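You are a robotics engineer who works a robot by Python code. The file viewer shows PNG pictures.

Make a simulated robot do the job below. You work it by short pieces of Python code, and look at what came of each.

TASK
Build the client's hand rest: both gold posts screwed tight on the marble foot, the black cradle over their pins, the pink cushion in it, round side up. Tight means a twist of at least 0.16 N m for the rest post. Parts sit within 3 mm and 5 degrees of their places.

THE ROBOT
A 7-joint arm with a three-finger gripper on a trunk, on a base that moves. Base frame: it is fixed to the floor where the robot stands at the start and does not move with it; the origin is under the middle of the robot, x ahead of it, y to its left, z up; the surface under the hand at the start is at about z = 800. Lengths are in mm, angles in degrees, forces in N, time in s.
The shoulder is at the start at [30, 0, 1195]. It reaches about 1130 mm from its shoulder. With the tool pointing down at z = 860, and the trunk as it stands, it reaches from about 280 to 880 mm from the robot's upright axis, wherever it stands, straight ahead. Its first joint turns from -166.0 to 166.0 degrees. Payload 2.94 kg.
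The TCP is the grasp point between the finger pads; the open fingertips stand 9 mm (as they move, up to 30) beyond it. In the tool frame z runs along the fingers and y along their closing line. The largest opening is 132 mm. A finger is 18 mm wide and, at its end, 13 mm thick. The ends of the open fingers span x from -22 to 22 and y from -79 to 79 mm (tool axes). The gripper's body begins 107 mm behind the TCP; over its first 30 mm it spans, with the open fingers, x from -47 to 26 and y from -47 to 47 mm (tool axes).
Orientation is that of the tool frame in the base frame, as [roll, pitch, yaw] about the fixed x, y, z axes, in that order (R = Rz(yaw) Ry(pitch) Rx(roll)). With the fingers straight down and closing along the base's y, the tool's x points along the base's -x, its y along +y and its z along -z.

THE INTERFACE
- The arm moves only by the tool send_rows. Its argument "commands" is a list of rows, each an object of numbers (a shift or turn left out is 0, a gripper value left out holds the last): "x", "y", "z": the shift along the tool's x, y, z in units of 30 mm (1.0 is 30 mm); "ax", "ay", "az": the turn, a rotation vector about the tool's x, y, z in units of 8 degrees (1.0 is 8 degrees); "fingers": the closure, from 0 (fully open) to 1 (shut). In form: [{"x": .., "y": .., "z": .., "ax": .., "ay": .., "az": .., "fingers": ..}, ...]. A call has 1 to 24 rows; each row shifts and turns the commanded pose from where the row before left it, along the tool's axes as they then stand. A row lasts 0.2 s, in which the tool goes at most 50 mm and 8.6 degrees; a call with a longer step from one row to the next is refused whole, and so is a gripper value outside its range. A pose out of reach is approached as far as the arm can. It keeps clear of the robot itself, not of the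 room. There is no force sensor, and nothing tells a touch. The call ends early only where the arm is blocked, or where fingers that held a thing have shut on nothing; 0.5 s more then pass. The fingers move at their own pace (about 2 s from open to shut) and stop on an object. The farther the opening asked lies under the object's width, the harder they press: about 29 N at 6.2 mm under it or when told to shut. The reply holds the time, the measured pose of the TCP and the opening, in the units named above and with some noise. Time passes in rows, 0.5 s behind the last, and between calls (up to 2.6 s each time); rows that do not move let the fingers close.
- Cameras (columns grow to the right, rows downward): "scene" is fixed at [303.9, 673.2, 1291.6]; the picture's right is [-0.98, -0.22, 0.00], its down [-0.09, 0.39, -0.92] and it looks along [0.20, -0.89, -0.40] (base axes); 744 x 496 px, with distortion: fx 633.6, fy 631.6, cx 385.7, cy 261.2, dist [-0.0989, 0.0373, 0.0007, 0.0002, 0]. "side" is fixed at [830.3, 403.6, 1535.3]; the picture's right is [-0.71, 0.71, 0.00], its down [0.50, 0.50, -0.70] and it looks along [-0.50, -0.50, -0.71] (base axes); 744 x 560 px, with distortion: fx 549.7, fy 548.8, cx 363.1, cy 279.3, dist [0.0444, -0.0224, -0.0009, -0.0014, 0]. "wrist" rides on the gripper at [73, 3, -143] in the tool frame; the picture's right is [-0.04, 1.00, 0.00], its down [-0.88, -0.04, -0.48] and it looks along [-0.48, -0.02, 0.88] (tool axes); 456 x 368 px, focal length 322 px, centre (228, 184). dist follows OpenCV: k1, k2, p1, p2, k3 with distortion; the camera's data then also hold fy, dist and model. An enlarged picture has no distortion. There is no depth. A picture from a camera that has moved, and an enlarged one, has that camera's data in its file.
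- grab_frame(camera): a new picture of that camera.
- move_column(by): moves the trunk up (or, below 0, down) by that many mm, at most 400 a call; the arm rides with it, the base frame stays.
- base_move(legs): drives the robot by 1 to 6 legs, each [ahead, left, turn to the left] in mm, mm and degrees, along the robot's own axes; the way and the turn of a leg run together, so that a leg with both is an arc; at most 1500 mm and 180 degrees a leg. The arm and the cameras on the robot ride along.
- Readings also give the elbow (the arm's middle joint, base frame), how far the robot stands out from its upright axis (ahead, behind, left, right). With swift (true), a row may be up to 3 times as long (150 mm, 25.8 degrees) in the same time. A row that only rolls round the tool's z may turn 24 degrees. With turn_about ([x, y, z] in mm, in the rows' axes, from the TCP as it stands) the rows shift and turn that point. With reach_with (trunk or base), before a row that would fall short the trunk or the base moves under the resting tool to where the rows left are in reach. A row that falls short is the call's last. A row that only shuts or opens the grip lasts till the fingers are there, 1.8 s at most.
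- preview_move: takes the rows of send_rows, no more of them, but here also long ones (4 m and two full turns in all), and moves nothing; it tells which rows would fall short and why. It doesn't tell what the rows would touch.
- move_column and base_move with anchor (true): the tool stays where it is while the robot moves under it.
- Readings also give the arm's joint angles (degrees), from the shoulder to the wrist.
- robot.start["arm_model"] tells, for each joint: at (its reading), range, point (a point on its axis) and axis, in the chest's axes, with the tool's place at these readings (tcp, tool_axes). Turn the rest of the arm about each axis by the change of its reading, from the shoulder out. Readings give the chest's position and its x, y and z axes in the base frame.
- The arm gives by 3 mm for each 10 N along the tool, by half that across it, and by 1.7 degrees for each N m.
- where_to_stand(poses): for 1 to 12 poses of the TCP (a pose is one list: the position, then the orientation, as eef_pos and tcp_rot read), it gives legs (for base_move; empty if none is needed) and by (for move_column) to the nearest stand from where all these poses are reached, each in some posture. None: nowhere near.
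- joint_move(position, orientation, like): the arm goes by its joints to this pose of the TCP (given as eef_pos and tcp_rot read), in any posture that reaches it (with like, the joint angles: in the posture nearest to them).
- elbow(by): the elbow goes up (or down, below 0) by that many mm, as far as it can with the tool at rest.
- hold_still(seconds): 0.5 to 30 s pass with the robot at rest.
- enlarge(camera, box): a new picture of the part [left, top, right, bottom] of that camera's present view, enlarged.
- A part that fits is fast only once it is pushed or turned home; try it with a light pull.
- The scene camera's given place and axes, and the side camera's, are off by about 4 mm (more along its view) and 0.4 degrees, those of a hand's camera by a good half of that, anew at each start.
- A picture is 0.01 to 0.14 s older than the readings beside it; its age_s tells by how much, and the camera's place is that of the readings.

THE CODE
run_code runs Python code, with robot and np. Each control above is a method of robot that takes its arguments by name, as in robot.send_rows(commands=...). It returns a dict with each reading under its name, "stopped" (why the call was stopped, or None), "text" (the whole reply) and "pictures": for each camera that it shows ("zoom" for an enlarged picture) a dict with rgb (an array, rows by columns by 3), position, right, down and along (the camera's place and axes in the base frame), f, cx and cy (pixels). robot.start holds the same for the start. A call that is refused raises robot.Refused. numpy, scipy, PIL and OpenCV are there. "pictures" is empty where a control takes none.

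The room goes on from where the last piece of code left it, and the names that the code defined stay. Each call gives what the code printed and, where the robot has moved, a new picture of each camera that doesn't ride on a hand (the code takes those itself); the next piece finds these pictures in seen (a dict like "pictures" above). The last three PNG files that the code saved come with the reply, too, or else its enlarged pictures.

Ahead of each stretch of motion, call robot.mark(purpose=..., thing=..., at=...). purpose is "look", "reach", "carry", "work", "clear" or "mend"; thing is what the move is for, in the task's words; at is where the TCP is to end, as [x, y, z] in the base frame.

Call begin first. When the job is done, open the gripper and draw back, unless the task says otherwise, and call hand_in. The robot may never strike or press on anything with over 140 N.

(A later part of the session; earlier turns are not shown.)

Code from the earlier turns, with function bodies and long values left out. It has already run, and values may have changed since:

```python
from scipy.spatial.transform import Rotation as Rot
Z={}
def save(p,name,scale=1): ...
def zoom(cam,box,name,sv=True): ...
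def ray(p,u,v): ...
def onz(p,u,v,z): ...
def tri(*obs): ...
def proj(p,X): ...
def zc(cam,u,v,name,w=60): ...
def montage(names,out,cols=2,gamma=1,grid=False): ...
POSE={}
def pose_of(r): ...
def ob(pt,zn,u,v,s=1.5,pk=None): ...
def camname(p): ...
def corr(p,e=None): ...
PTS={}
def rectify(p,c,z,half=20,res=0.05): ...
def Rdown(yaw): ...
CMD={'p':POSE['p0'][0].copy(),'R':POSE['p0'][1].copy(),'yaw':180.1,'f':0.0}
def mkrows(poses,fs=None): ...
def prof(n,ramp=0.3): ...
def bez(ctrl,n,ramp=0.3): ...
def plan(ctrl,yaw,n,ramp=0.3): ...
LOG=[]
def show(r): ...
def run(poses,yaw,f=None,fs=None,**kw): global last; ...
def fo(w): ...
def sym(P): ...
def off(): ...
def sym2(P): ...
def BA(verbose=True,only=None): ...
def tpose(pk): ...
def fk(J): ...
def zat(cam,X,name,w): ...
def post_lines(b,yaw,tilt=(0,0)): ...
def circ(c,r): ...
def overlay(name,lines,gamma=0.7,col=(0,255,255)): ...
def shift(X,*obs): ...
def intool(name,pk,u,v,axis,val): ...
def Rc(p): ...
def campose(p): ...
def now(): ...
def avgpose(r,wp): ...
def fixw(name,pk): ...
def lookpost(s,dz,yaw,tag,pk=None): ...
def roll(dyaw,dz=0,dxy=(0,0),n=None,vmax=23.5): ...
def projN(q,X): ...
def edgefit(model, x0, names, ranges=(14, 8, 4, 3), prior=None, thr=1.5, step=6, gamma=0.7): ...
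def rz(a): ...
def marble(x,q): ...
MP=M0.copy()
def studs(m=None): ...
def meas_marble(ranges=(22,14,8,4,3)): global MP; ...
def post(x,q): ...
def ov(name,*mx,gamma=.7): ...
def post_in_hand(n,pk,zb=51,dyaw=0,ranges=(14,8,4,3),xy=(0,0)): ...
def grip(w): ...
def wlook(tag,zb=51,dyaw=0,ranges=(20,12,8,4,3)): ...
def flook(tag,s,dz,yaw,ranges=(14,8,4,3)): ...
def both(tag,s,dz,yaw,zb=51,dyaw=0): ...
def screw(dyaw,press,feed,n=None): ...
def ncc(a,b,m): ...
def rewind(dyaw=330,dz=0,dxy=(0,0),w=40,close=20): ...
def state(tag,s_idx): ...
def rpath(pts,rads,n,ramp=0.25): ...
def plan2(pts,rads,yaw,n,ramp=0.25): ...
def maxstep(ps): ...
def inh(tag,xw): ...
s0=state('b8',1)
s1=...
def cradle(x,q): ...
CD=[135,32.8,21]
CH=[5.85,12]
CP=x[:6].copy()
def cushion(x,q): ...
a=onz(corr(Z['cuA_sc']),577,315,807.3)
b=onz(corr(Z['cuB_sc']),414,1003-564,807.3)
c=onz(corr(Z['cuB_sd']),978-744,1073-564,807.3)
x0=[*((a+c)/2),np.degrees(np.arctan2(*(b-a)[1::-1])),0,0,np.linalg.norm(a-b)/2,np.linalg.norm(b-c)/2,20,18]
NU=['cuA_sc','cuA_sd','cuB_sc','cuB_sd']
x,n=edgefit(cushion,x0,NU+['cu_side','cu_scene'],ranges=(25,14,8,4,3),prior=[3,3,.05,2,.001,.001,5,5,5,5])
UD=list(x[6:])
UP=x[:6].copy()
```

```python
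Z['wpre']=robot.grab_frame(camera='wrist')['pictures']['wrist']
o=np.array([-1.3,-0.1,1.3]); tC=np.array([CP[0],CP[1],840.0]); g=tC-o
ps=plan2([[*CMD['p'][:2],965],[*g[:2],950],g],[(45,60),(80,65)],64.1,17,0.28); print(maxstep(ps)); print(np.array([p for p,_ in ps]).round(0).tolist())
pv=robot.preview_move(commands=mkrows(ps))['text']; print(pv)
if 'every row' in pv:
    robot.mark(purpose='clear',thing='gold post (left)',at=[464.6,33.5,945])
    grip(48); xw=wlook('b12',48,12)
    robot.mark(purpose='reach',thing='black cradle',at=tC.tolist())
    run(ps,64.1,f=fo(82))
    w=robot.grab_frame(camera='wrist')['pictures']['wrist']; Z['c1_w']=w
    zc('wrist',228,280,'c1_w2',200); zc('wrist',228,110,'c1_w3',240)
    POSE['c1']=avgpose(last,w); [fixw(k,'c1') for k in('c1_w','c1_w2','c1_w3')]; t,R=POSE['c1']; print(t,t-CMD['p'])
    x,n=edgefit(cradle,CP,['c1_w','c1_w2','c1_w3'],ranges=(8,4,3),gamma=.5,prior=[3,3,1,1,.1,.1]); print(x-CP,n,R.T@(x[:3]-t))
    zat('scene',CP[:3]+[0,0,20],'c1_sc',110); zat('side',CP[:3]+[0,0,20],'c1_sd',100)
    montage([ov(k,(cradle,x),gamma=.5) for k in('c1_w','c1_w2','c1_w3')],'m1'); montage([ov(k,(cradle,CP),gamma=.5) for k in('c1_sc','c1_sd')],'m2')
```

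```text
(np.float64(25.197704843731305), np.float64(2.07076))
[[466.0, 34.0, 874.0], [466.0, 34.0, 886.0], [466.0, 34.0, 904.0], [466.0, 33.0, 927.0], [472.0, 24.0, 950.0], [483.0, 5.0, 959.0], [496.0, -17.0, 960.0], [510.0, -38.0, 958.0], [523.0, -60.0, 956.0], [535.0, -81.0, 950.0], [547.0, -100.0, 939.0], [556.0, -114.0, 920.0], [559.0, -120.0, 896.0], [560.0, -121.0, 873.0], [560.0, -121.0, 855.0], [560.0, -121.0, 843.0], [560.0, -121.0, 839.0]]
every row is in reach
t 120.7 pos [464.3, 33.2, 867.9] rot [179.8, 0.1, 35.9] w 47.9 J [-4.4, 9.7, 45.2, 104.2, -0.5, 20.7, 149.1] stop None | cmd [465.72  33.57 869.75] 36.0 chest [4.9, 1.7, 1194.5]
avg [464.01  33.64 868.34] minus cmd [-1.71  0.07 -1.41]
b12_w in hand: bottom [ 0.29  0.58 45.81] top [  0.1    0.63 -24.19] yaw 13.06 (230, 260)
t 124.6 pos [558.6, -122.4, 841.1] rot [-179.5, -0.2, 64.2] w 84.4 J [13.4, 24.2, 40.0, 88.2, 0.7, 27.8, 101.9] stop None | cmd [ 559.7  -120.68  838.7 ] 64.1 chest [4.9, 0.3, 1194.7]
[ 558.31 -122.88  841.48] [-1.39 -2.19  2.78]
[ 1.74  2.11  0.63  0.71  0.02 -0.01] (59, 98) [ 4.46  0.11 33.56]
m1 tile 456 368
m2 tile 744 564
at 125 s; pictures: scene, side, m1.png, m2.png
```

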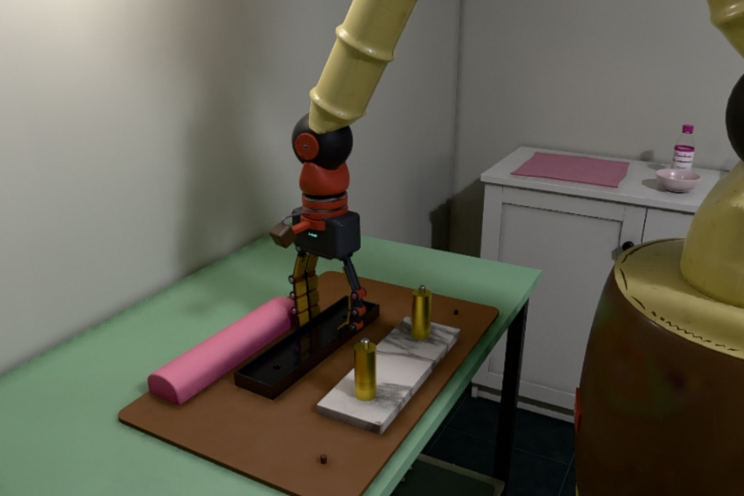

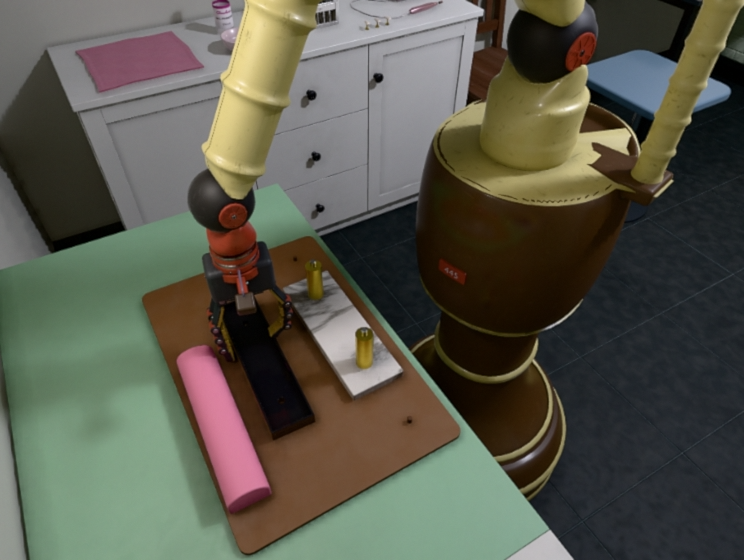

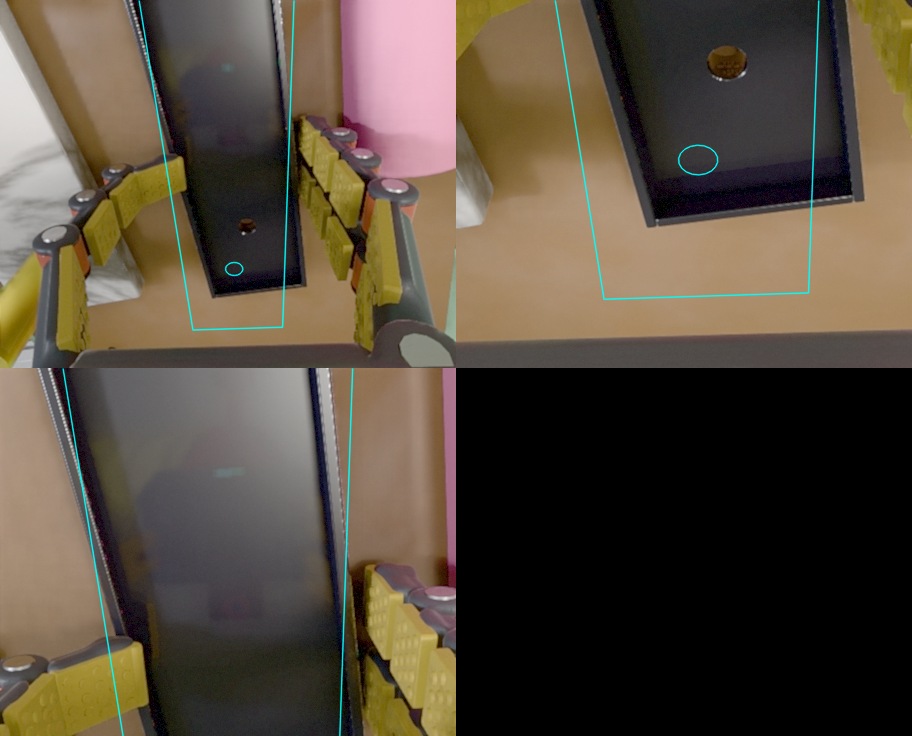

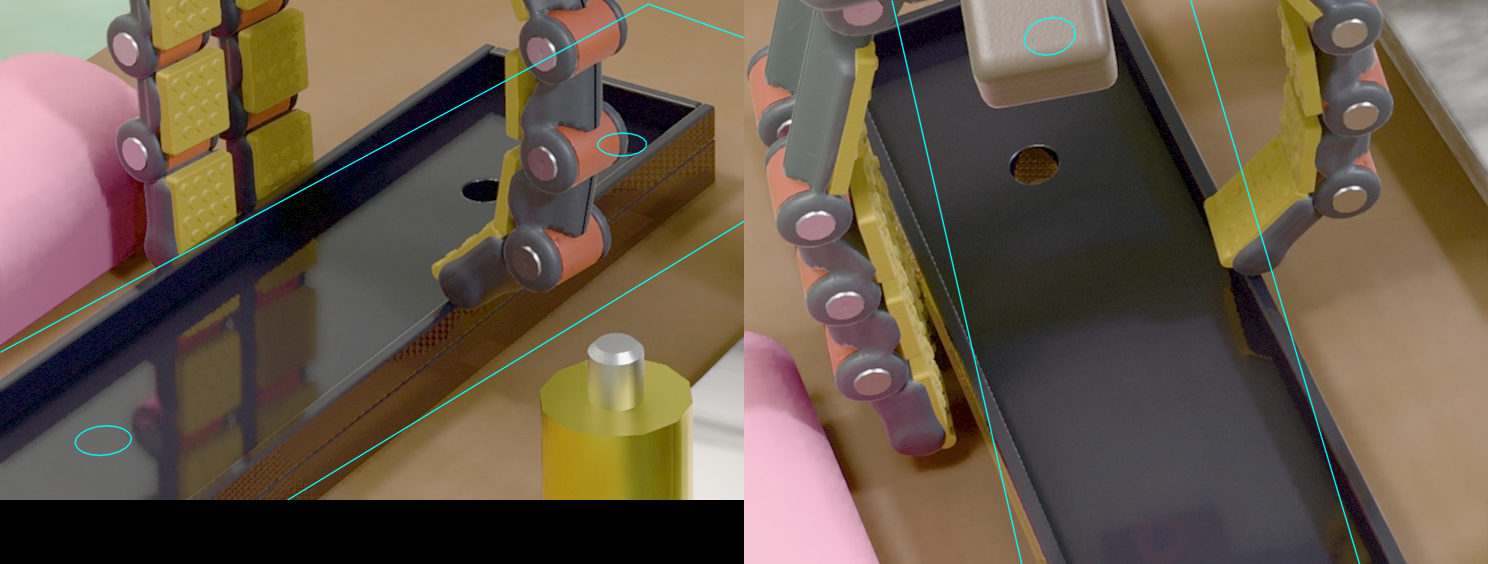

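```python
hA=tri((corr(Z['c1_sd']),1034-744,164),(corr(Z['c1_w2']),727-456,63)); print(hA)
sc=robot.grab_frame(camera='scene')['pictures']['scene']
hB=onz(corr(sc),276,367,819.3); print(hB)
hA=hA[0]; d=hB-hA; x0=[*(hA[:2]+85*d[:2]/np.linalg.norm(d[:2])),807.3,np.degrees(np.arctan2(d[1],d[0])),0,0]; print(x0)
CP0=CP.copy()
def meas_cradle(x0,tag,ranges=(25,14,8,4,3),out='m2',extra=()):
    u=rz(x0[3])[:,0]; c=np.array(x0[:3])+[0,0,12]
    zat('scene',c-100*u,tag+'A_sc',70); zat('side',c-100*u,tag+'A_sd',66); zat('scene',c+100*u,tag+'B_sc',80); zat('side',c+100*u,tag+'B_sd',80)
    N=[tag+k for k in('A_sc','A_sd','B_sc','B_sd')]
    x,n=edgefit(cradle,x0,N,ranges=ranges,gamma=.5,prior=[5,5,3,3,1,1]); print('cradle',x,n)
    montage([ov(k,(cradle,x),*extra,gamma=.5) for k in N],out); return x
CP=meas_cradle(x0,'c2')
def meas_cushion(x0,tag,ranges=(25,14,8,4,3),out='m1',extra=()):
    u=rz(x0[3])[:,0]; c=np.array(x0[:3])+[0,0,15]
    zat('scene',c-110*u,tag+'A_sc',75); zat('side',c-110*u,tag+'A_sd',70); zat('scene',c+110*u,tag+'B_sc',90); zat('side',c+110*u,tag+'B_sd',85)
    N=[tag+k for k in('A_sc','A_sd','B_sc','B_sd')]
    x,n=edgefit(cushion,x0,N,ranges=ranges,prior=[5,5,3,3,1,1]); print('cushion',x,n)
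    montage([ov(k,(cushion,x),*extra) for k in N],out); return x
print(UP); U1=meas_cushion(UP,'u2'); meas_marble((14,8,4,3))
for sx in(-1,1):
  for sy in (-1,1): print('cushion corner in cradle frame',rz(CP[3]).T@(U1[:3]+rz(U1[3])@[sx*UD[0],sy*UD[1],0]-CP[:3]),'marble',rz(CP[3]).T@(np.r_[MP[:2],807]+rz(MP[2])@[sx*130,sy*45,0]-CP[:3]))
```

```text
(array([ 547.31, -168.31,  819.32]), [0.15, 0.15])
[601.15  -7.58 819.3 ]
[np.float64(574.3103950595653), np.float64(-87.71217805289871), 807.3, np.float64(71.48006432017658), 0, 0]
cradle [572.1  -87.51 806.24  72.04   1.2    3.45] (456, 551)
m2 tile 744 564
[684.38 -41.02 809.15  72.79   0.04  -0.  ]
cushion [684.42 -41.03 809.17  72.8    0.07   0.03] (645, 697)
m1 tile 744 564
marble [ 0.8  -0.92  0.4 ] (314, 441) (array([ 421.34, -130.85,  836.92]), array([464.67,  33.54, 836.92]))
cushion corner in cradle frame [ -50.16 -122.95    2.93] marble [-130.48   82.6     0.76]
cushion corner in cradle frame [-50.92 -65.51   2.93] marble [-135.45  172.47    0.76]
cushion corner in cradle frame [ 208.63 -119.52    2.93] marble [129.12  96.94   0.76]
cushion corner in cradle frame [207.86 -62.07   2.93] marble [124.16 186.8    0.76]
at 125 s; pictures: m2.png, m1.png
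```

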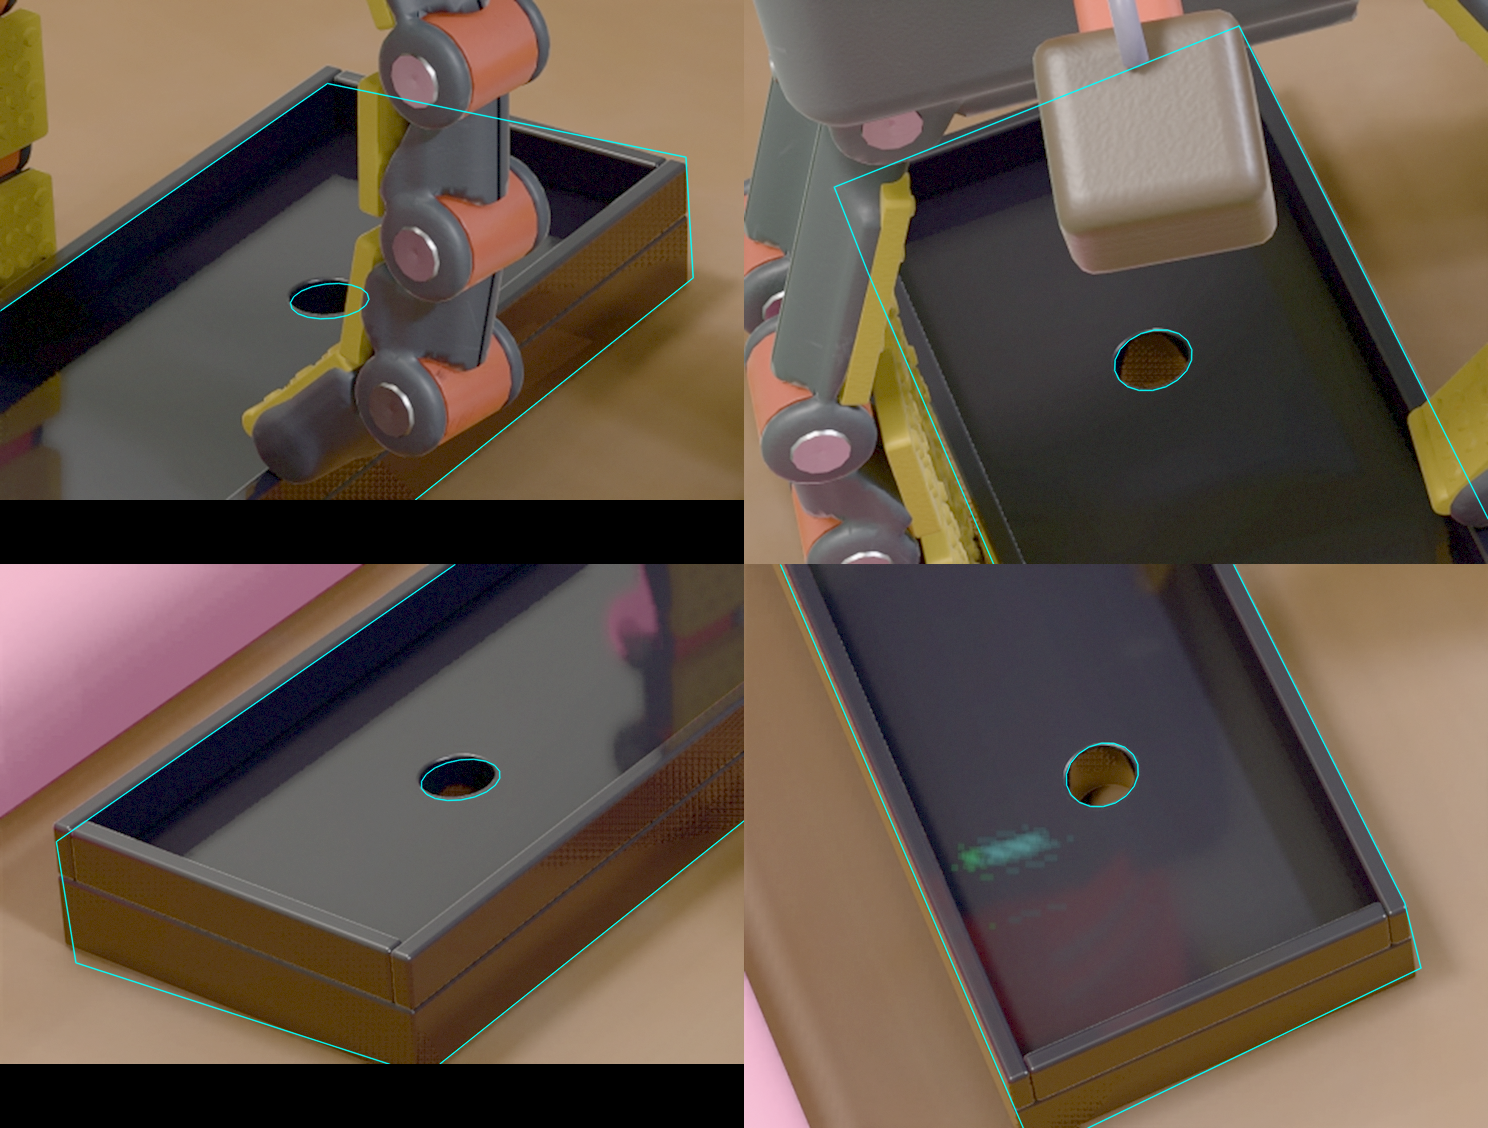

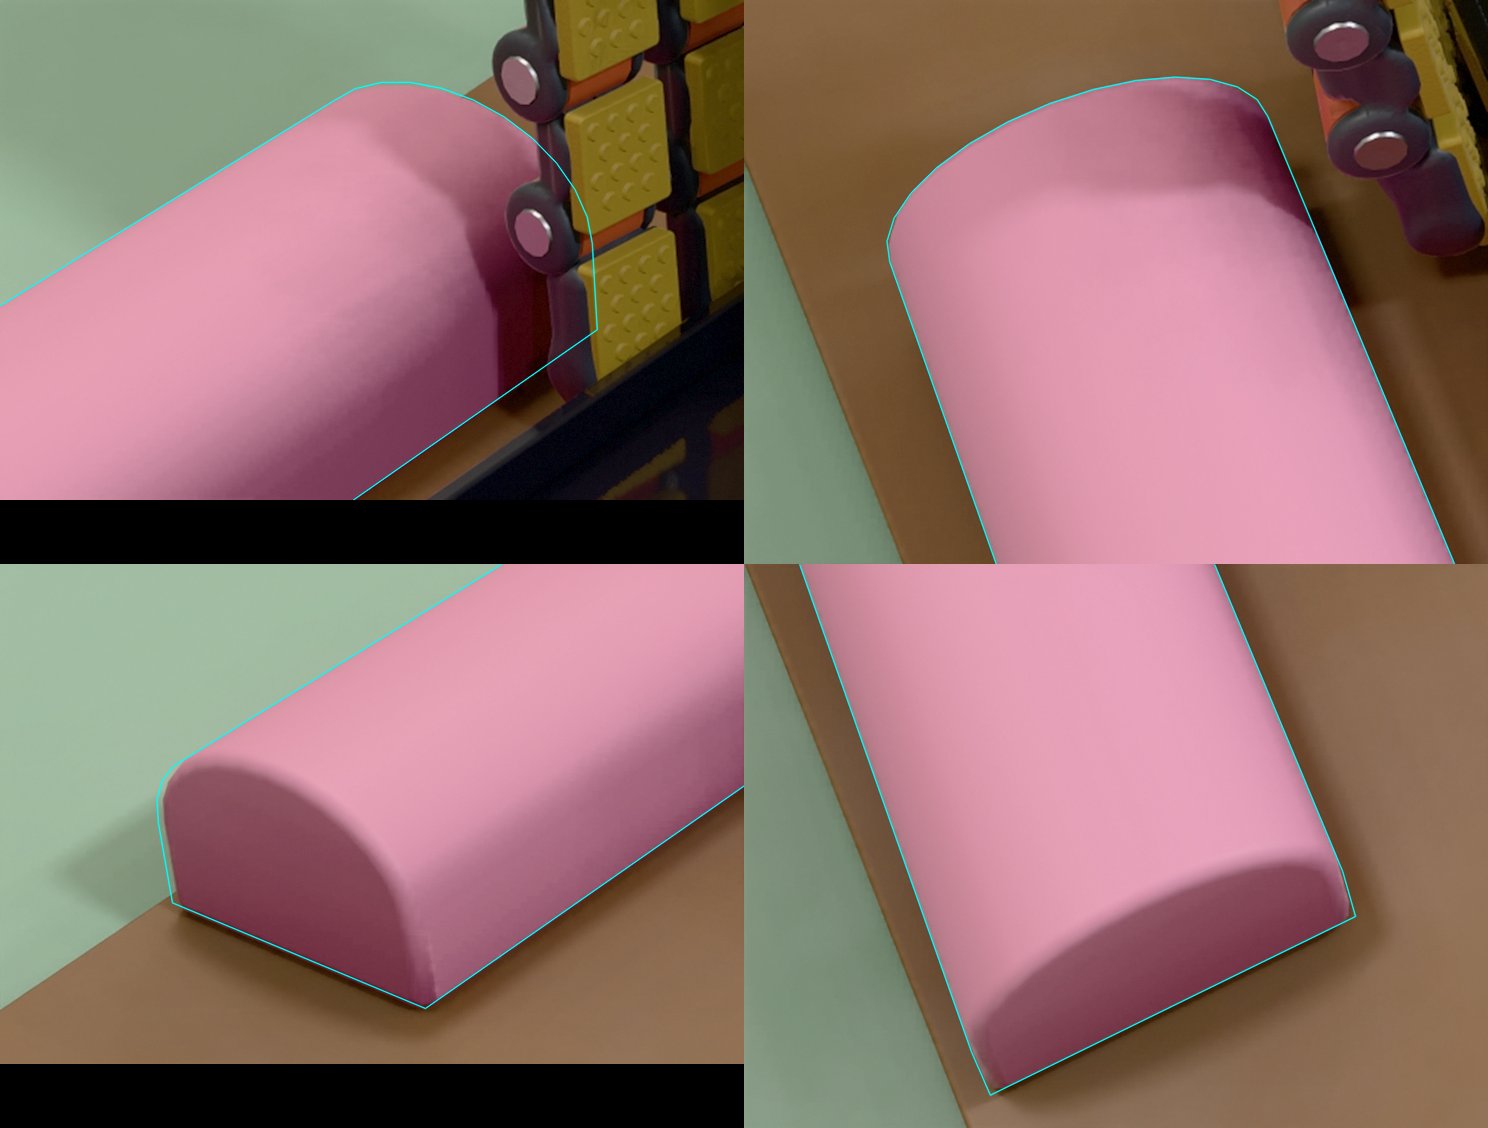

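```python
hB=tri((corr(Z['c2B_sc']),459,774-564),(corr(Z['c2B_sd']),1099-744,774-564)); print(hB); hB=hB[0]
d=hB-hA; x0=[*((hA+hB)/2-[0,0,12]),np.degrees(np.arctan2(d[1],d[0])),0,0]
CP=meas_cradle(x0,'c2',ranges=(6,4,3))
o=np.array([-1.3,-0.6,1.3]); tC=np.array([CP[0],CP[1],840.0]); g=tC-o
robot.mark(purpose='mend',thing='black cradle',at=tC.tolist())
pp,s=rpath([CMD['p'],[*CMD['p'][:2],872],[*g[:2],866]],[(10,18)],8,0.35)
yy=np.clip((s-.3)/.7,0,1)
ps=[(p,Rdown(CMD['yaw']+(CP[3]-CMD['yaw'])*k)) for p,k in zip(pp,yy)]
run(ps,CP[3],fs=[None]*4+[fo(78)]*4)
CP=meas_cradle(CP,'c3',ranges=(8,4,3))
def wcr(tag,X,model=None,gamma=.5,ranges=(8,4,3)):
    model=model or cradle
    Z[tag+'_w']=robot.grab_frame(camera='wrist')['pictures']['wrist']; zc('wrist',228,280,tag+'_w2',200); zc('wrist',228,110,tag+'_w3',240)
    N=[tag+k for k in('_w','_w2','_w3')]
    POSE[tag]=avgpose(last,Z[tag+'_w']); [fixw(k,tag) for k in N]; t,R=POSE[tag]; print('avg',t,'minus cmd',t-CMD['p'],Rot.from_matrix(R).as_euler('xyz',degrees=True))
    x,n=edgefit(model,X,N,ranges=ranges,gamma=gamma,prior=[3,3,.5,1,.1,.1]); print('wrist fit minus fixed',x-X,n,'in hand',R.T@(x[:3]-t),'yaw',x[3]-np.degrees(np.arctan2(R[1,0],R[0,0])))
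    montage([ov(k,(model,x),gamma=gamma) for k in N],'m1'); return x
wcr('c3',CP)
```

```text
(array([599.43,  -7.07, 819.11]), [0.2, 0.2])
cradle [573.4  -87.58 807.18  72.    -0.03  -0.17] (665, 817)
m2 tile 744 564
t 125.5 pos [557.1, -122.2, 859.0] rot [179.8, 0.2, 64.2] w 81.4 J [13.0, 22.0, 39.6, 89.5, -0.4, 28.6, 103.2] stop stopped in row 3: the held thing left the tool; the commanded pose is now the measured one | cmd [574.7  -86.98 866.  ] 72.0 chest [4.7, -0.0, 1194.8]
t: 125.5
eef_pos: [557.1, -122.2, 859.0]
tcp_rot: [179.8, 0.2, 64.2]
gripper_width: 81.4
joint angles: [13.0, 22.0, 39.6, 89.5, -0.4, 28.6, 103.2]
elbow: [322.1, -68.5, 1473.6]
joints allow a turn about the tool's z of: [70.0, -270.0]
trunk travel left (down, up): [-259.0, 281.0]
robot x, y, heading: [-2.4, 0.9, 0.1]
stands out: [621.0, 270.0, 270.0, 270.0]
chest position: [4.7, -0.0, 1194.8]
chest axes: [[1.0, -0.0001, -0.0044], [0.0001, 1.0, 0.0], [0.0044, 0.0, 1.0]]
stopped in row 3: the held thing left the tool; the commanded pose is now the measured one
cradle [572.63 -87.73 807.21  71.75  -0.07  -0.26] (466, 623)
m2 tile 744 564
avg [ 556.78 -121.63  859.29] minus cmd [-17.92 -34.65  -6.71] [179.88   0.21  64.21]
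wrist fit minus fixed [-0.82  0.19 -1.82 -0.35 -0.46  0.06] (303, 325) in hand [37.43 -1.41 53.76] yaw 7.191628470445906
m1 tile 456 368
at 126 s; pictures: scene, side, m2.png, m1.png
```

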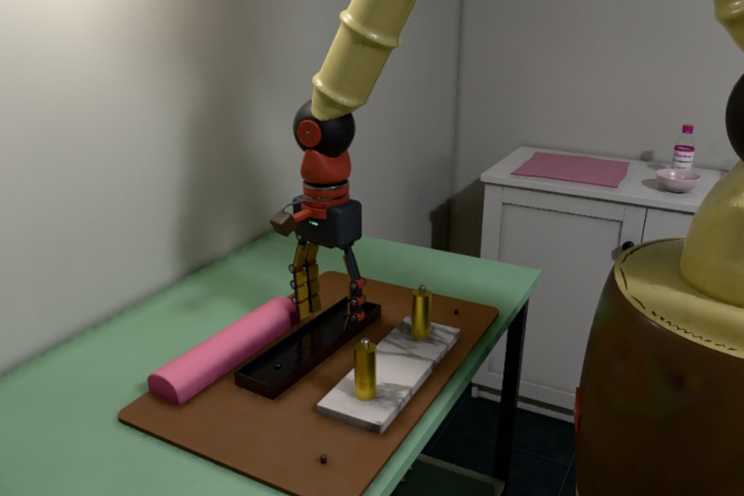

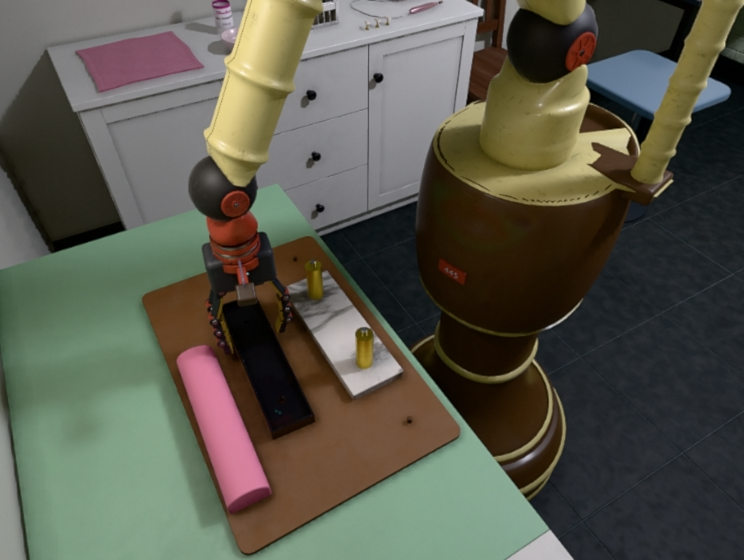

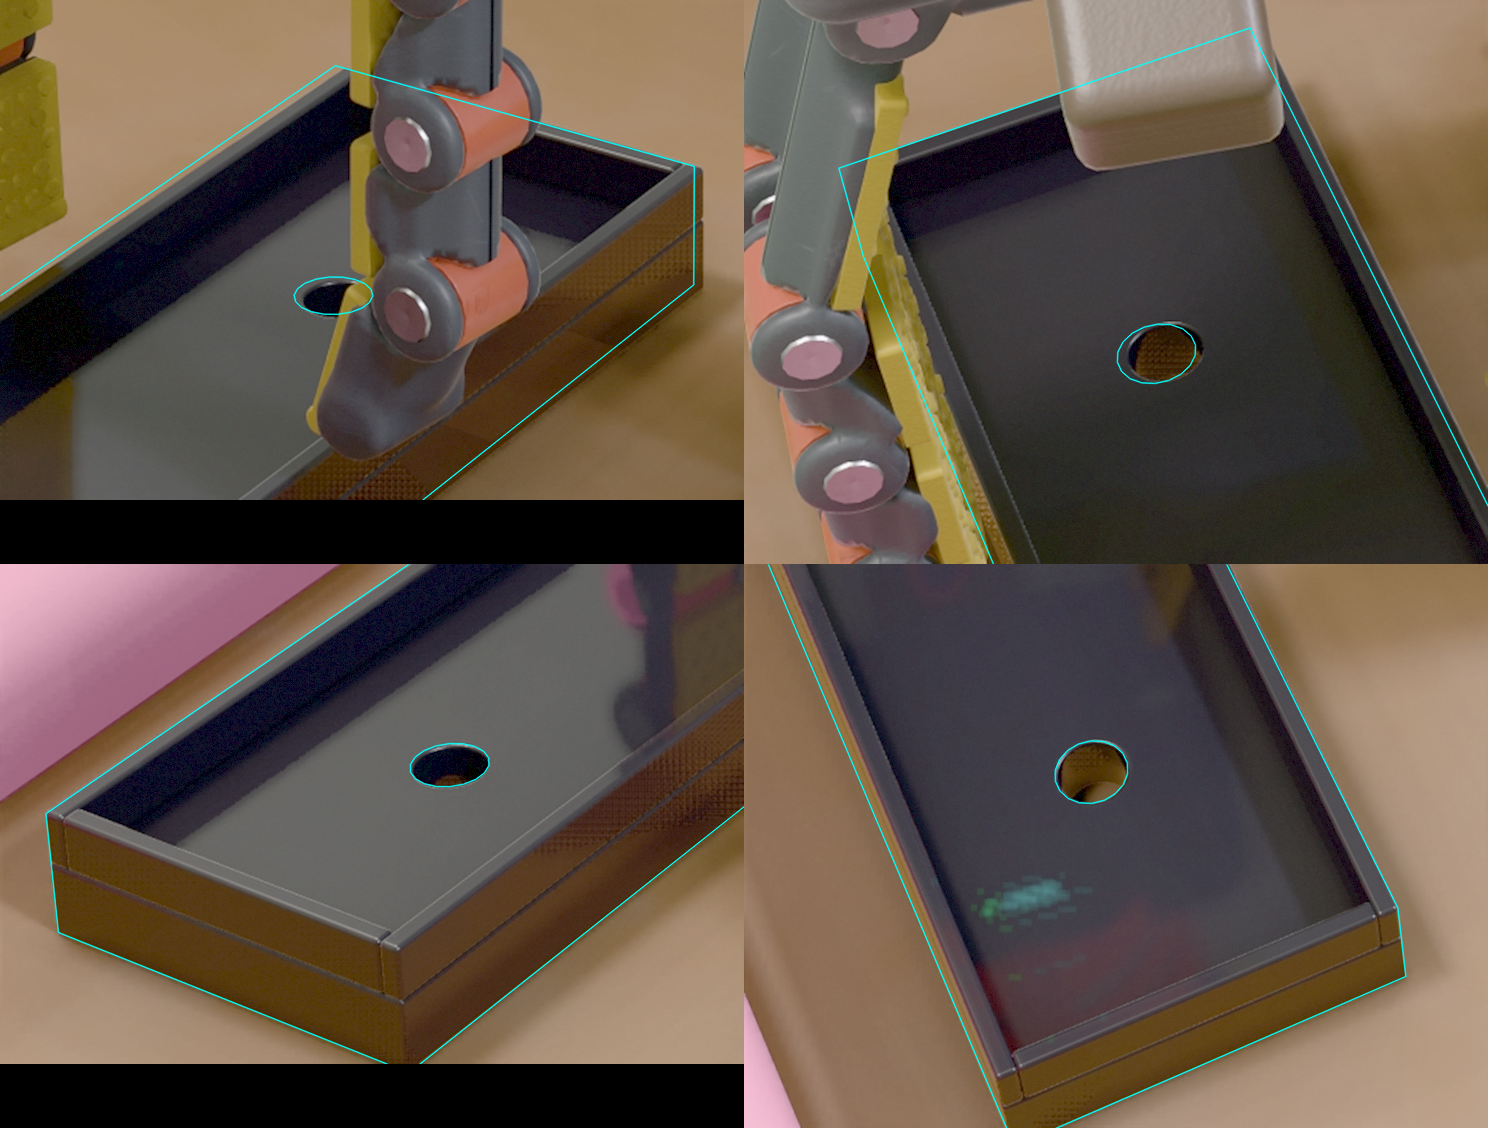

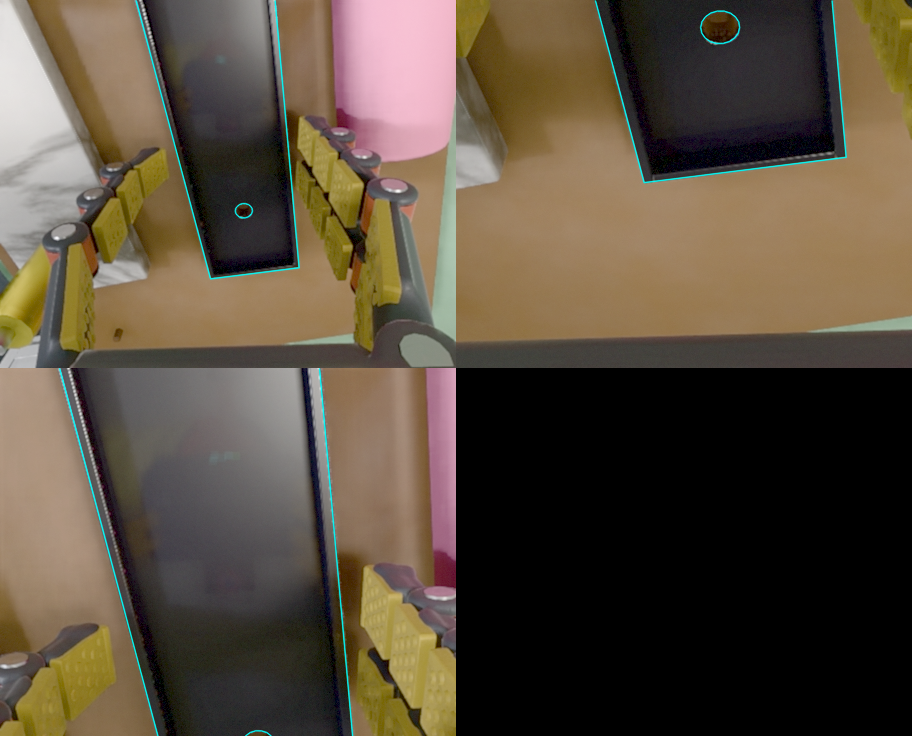

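```python
t,R=POSE['c3']; CMD.update(p=t.copy(),R=R.copy(),yaw=64.21)
def run(poses,yaw,f=None,fs=None,**kw):
    global last
    if f is not None: fs=[f]*len(poses)
    r=robot.send_rows(commands=mkrows(poses,fs),**kw); last=r; LOG.append(r)
    CMD.update(p=np.array(poses[-1][0],float),R=poses[-1][1],yaw=yaw); show(r)
    if r['stopped']:
        t,R=pose_of(r); CMD.update(p=t,R=R,yaw=r['tcp_rot'][2]); raise RuntimeError(r['stopped'])
    return r
CP=meas_cradle([572.3,-87.5,807.2,71.35,0,0],'c4',ranges=(6,4,3))
xw=wcr('c4',CP); print(now()[0])
```

```text
cradle [571.98 -87.45 807.2   71.34  -0.04  -0.16] (723, 832)
m2 tile 744 564
avg [ 556.78 -121.63  859.29] minus cmd [0. 0. 0.] [179.88   0.21  64.21]
wrist fit minus fixed [-0.2  -0.14 -1.9   0.07 -0.49  0.03] (307, 326) in hand [37.37 -1.42 53.85] yaw 7.194779824622756
m1 tile 456 368
[ 556.46 -121.05  859.58]
at 126 s; pictures: m2.png, m1.png
```

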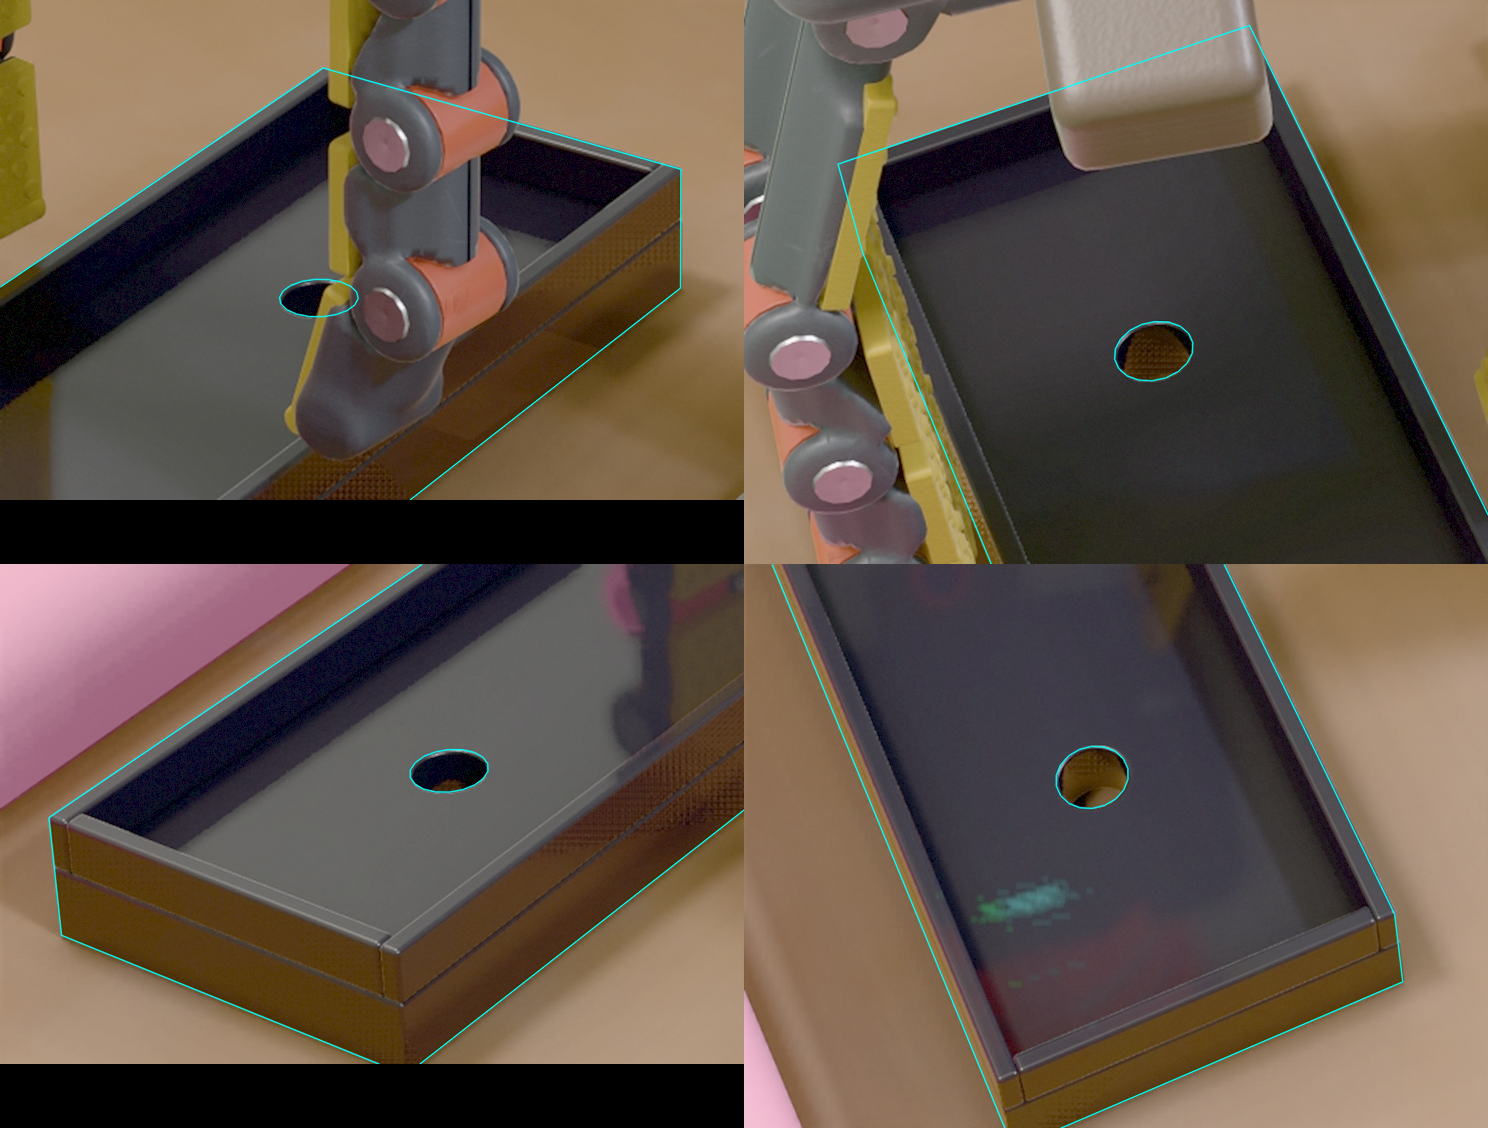

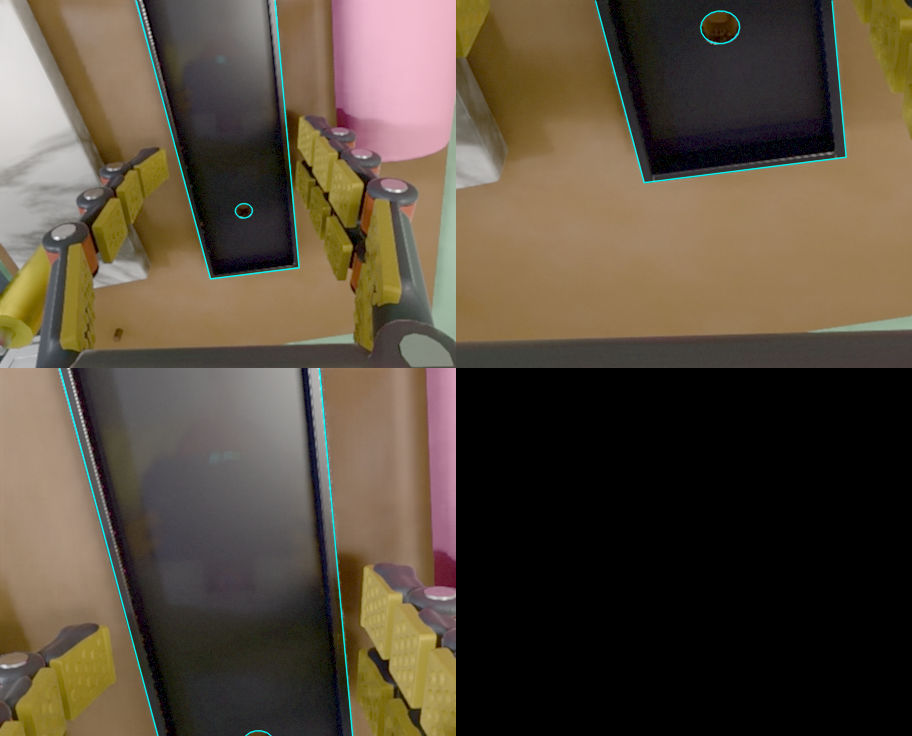

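```python
tC=np.array([CP[0],CP[1],840.0]); g=tC+[0.5,0,0]
robot.mark(purpose='mend',thing='black cradle',at=tC.tolist())
ps=plan([CMD['p']+[2,5,8],[*g[:2],863]],71.35,5,0.4)
run(ps,71.35,f=fo(82))
CP=meas_cradle(CP,'c5',ranges=(6,4,3)); xw=wcr('c5',CP)
```

```text
t 127.1 pos [573.0, -87.1, 863.6] rot [-180.0, 0.1, 71.1] w 81.4 J [9.2, 22.6, 38.9, 88.5, -0.3, 29.8, 99.8] stop None | cmd [572.48 -87.45 863.  ] 71.35 chest [5.4, 0.3, 1194.7]
cradle [572.   -87.53 807.17  71.34  -0.06  -0.17] (651, 760)
m2 tile 744 564
avg [572.6  -86.68 864.06] minus cmd [0.12 0.77 1.06] [-179.99    0.1    71.14]
wrist fit minus fixed [-0.86 -0.23 -0.92 -0.03 -0.02  0.01] (306, 347) in hand [-1.4  -1.02 57.82] yaw 0.1658283143732433
m1 tile 456 368
at 127 s; pictures: scene, side, m2.png, m1.png
```

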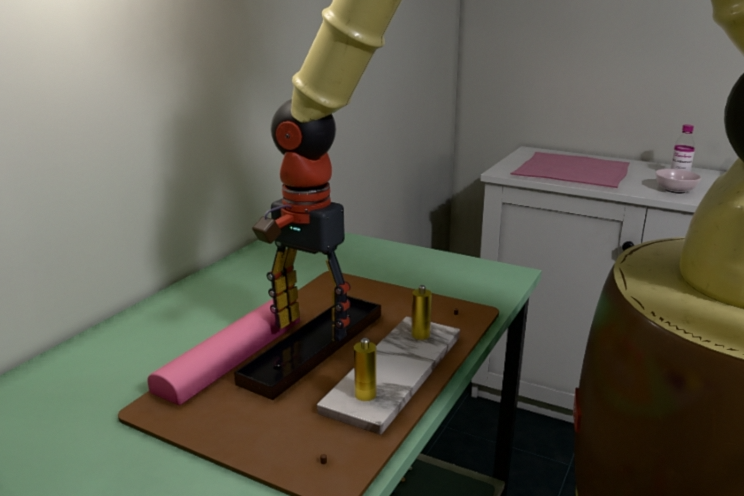

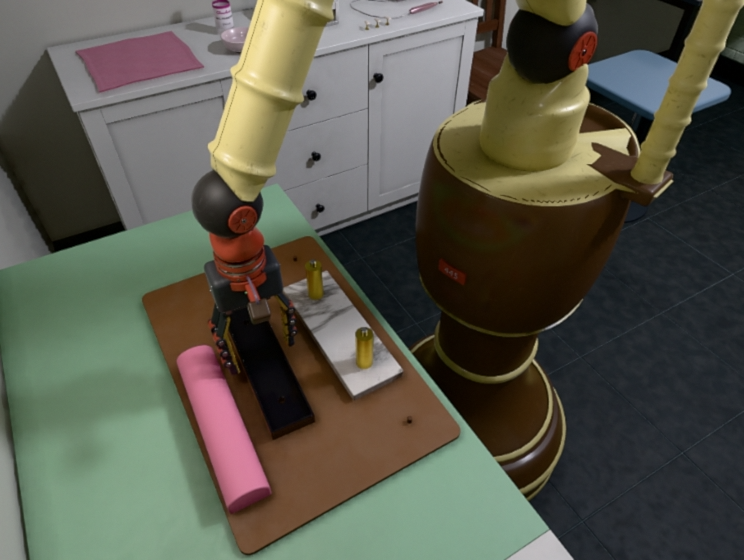

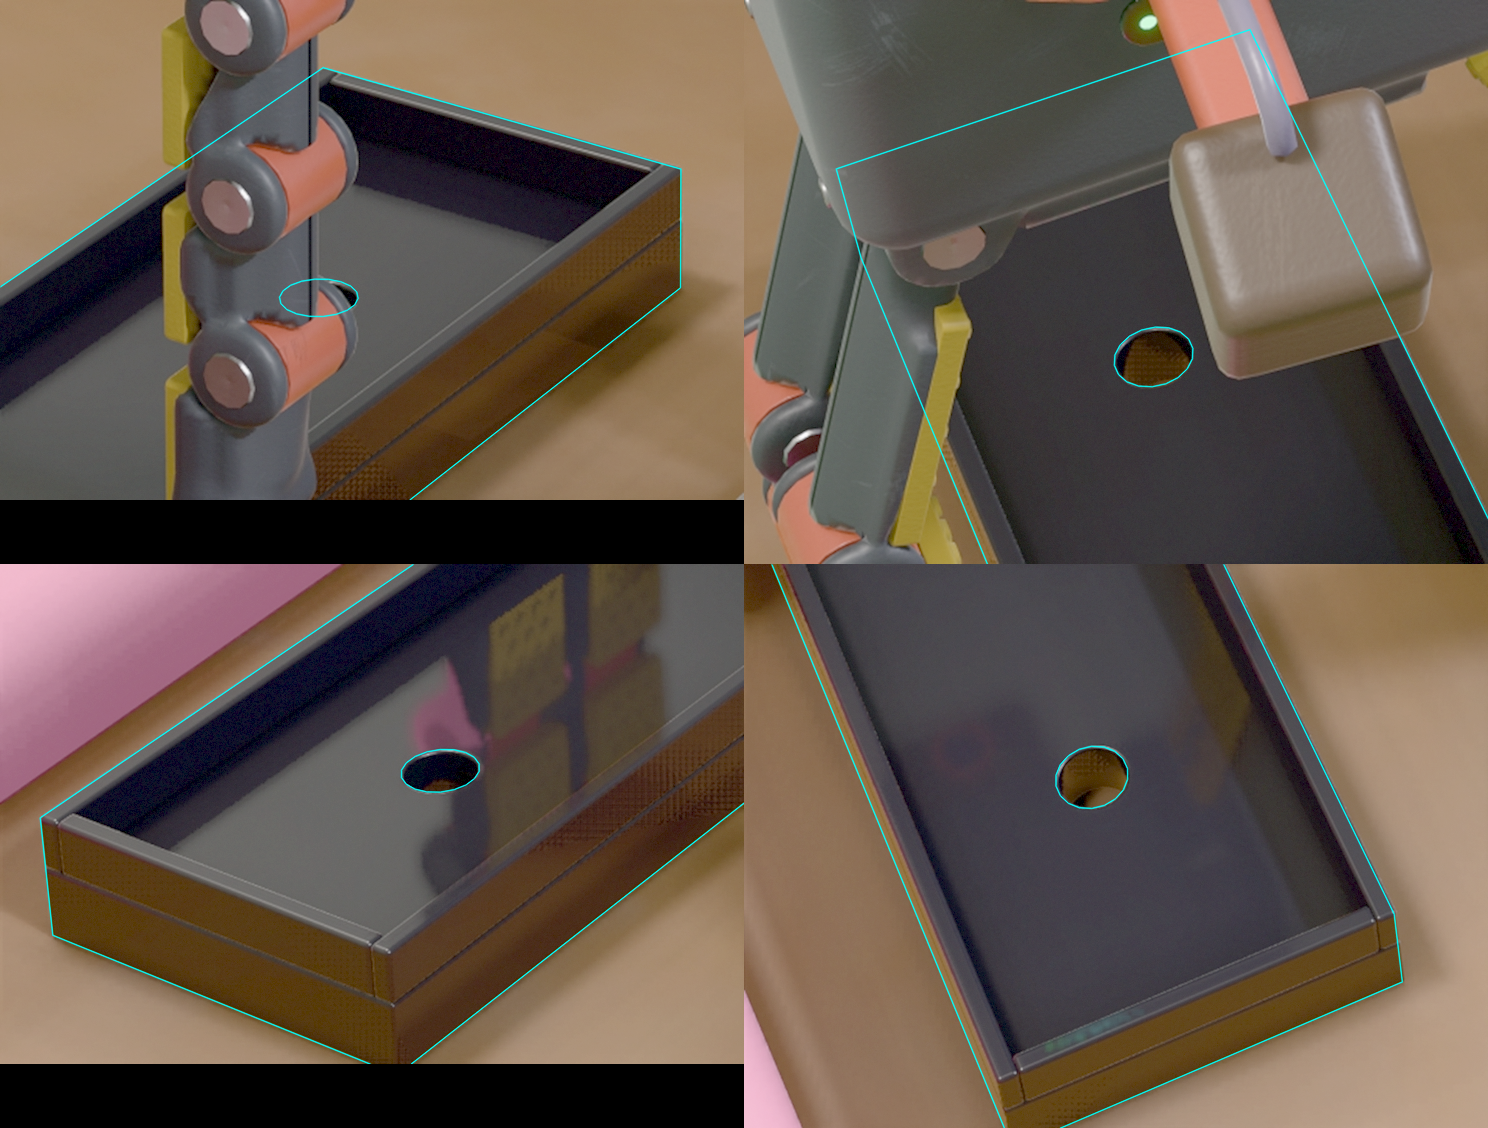

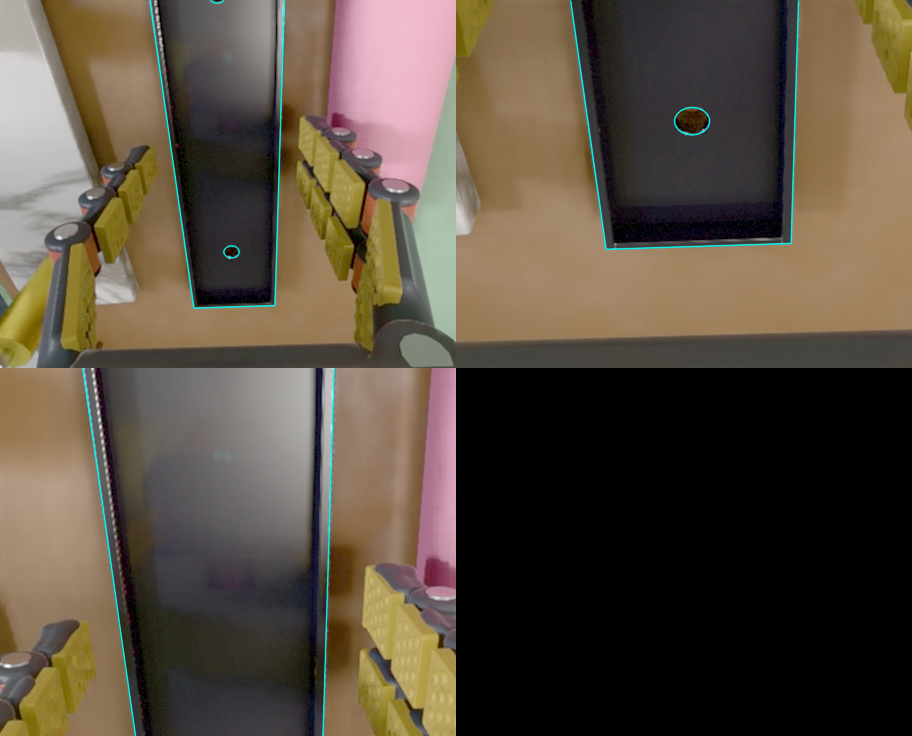

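```python
robot.mark(purpose='reach',thing='black cradle',at=tC.tolist())
g=CMD['p']+[-1.2,-0.8,-24.3]
ps=plan([g+[0,0,12],g],71.5,5,0.4); ps+=[ps[-1]]*2
run(ps,71.5,fs=[None]*6+[fo(58)])
CP=meas_cradle(CP,'c6',ranges=(10,6,4,3)); xw=wcr('c6',CP)
meas_marble((14,8,4,3))
xA=flook('c6pA',studs()[0],-13.9,205); xB=flook('c6pB',studs()[1],-13.9,48.4)
```

```text
t 130.4 pos [571.9, -88.4, 839.2] rot [-179.8, 0.2, 71.7] w 66.0 J [9.3, 25.0, 39.7, 87.3, -0.2, 27.9, 99.2] stop None | cmd [571.28 -88.25 838.7 ] 71.5 chest [5.4, -0.5, 1193.2]
cradle [571.92 -87.55 807.31  71.4   -0.05  -0.13] (624, 753)
m2 tile 744 564
avg [571.62 -88.19 839.26] minus cmd [0.34 0.06 0.56] [-179.78    0.18   71.74]
wrist fit minus fixed [-0.75 -1.27 -0.76  0.12 -0.02  0.01] (323, 383) in hand [-0.64 -0.09 32.71] yaw -0.22030161659978376
m1 tile 456 368
marble [ 0.79 -0.91  0.38] (319, 448) (array([ 421.3 , -130.84,  836.92]), array([464.68,  33.54, 836.92]))
c6pA post [ 421.24 -130.74  823.09] rel stud [ -0.06   0.09 -13.83] [204.52   0.07   0.01] (637, 664)
c6pB post [464.53  33.55 823.15] rel stud [ -0.15   0.01 -13.77] [47.99 -0.06  0.08] (680, 801)
at 130 s; pictures: scene, side, m2.png, m1.png
```

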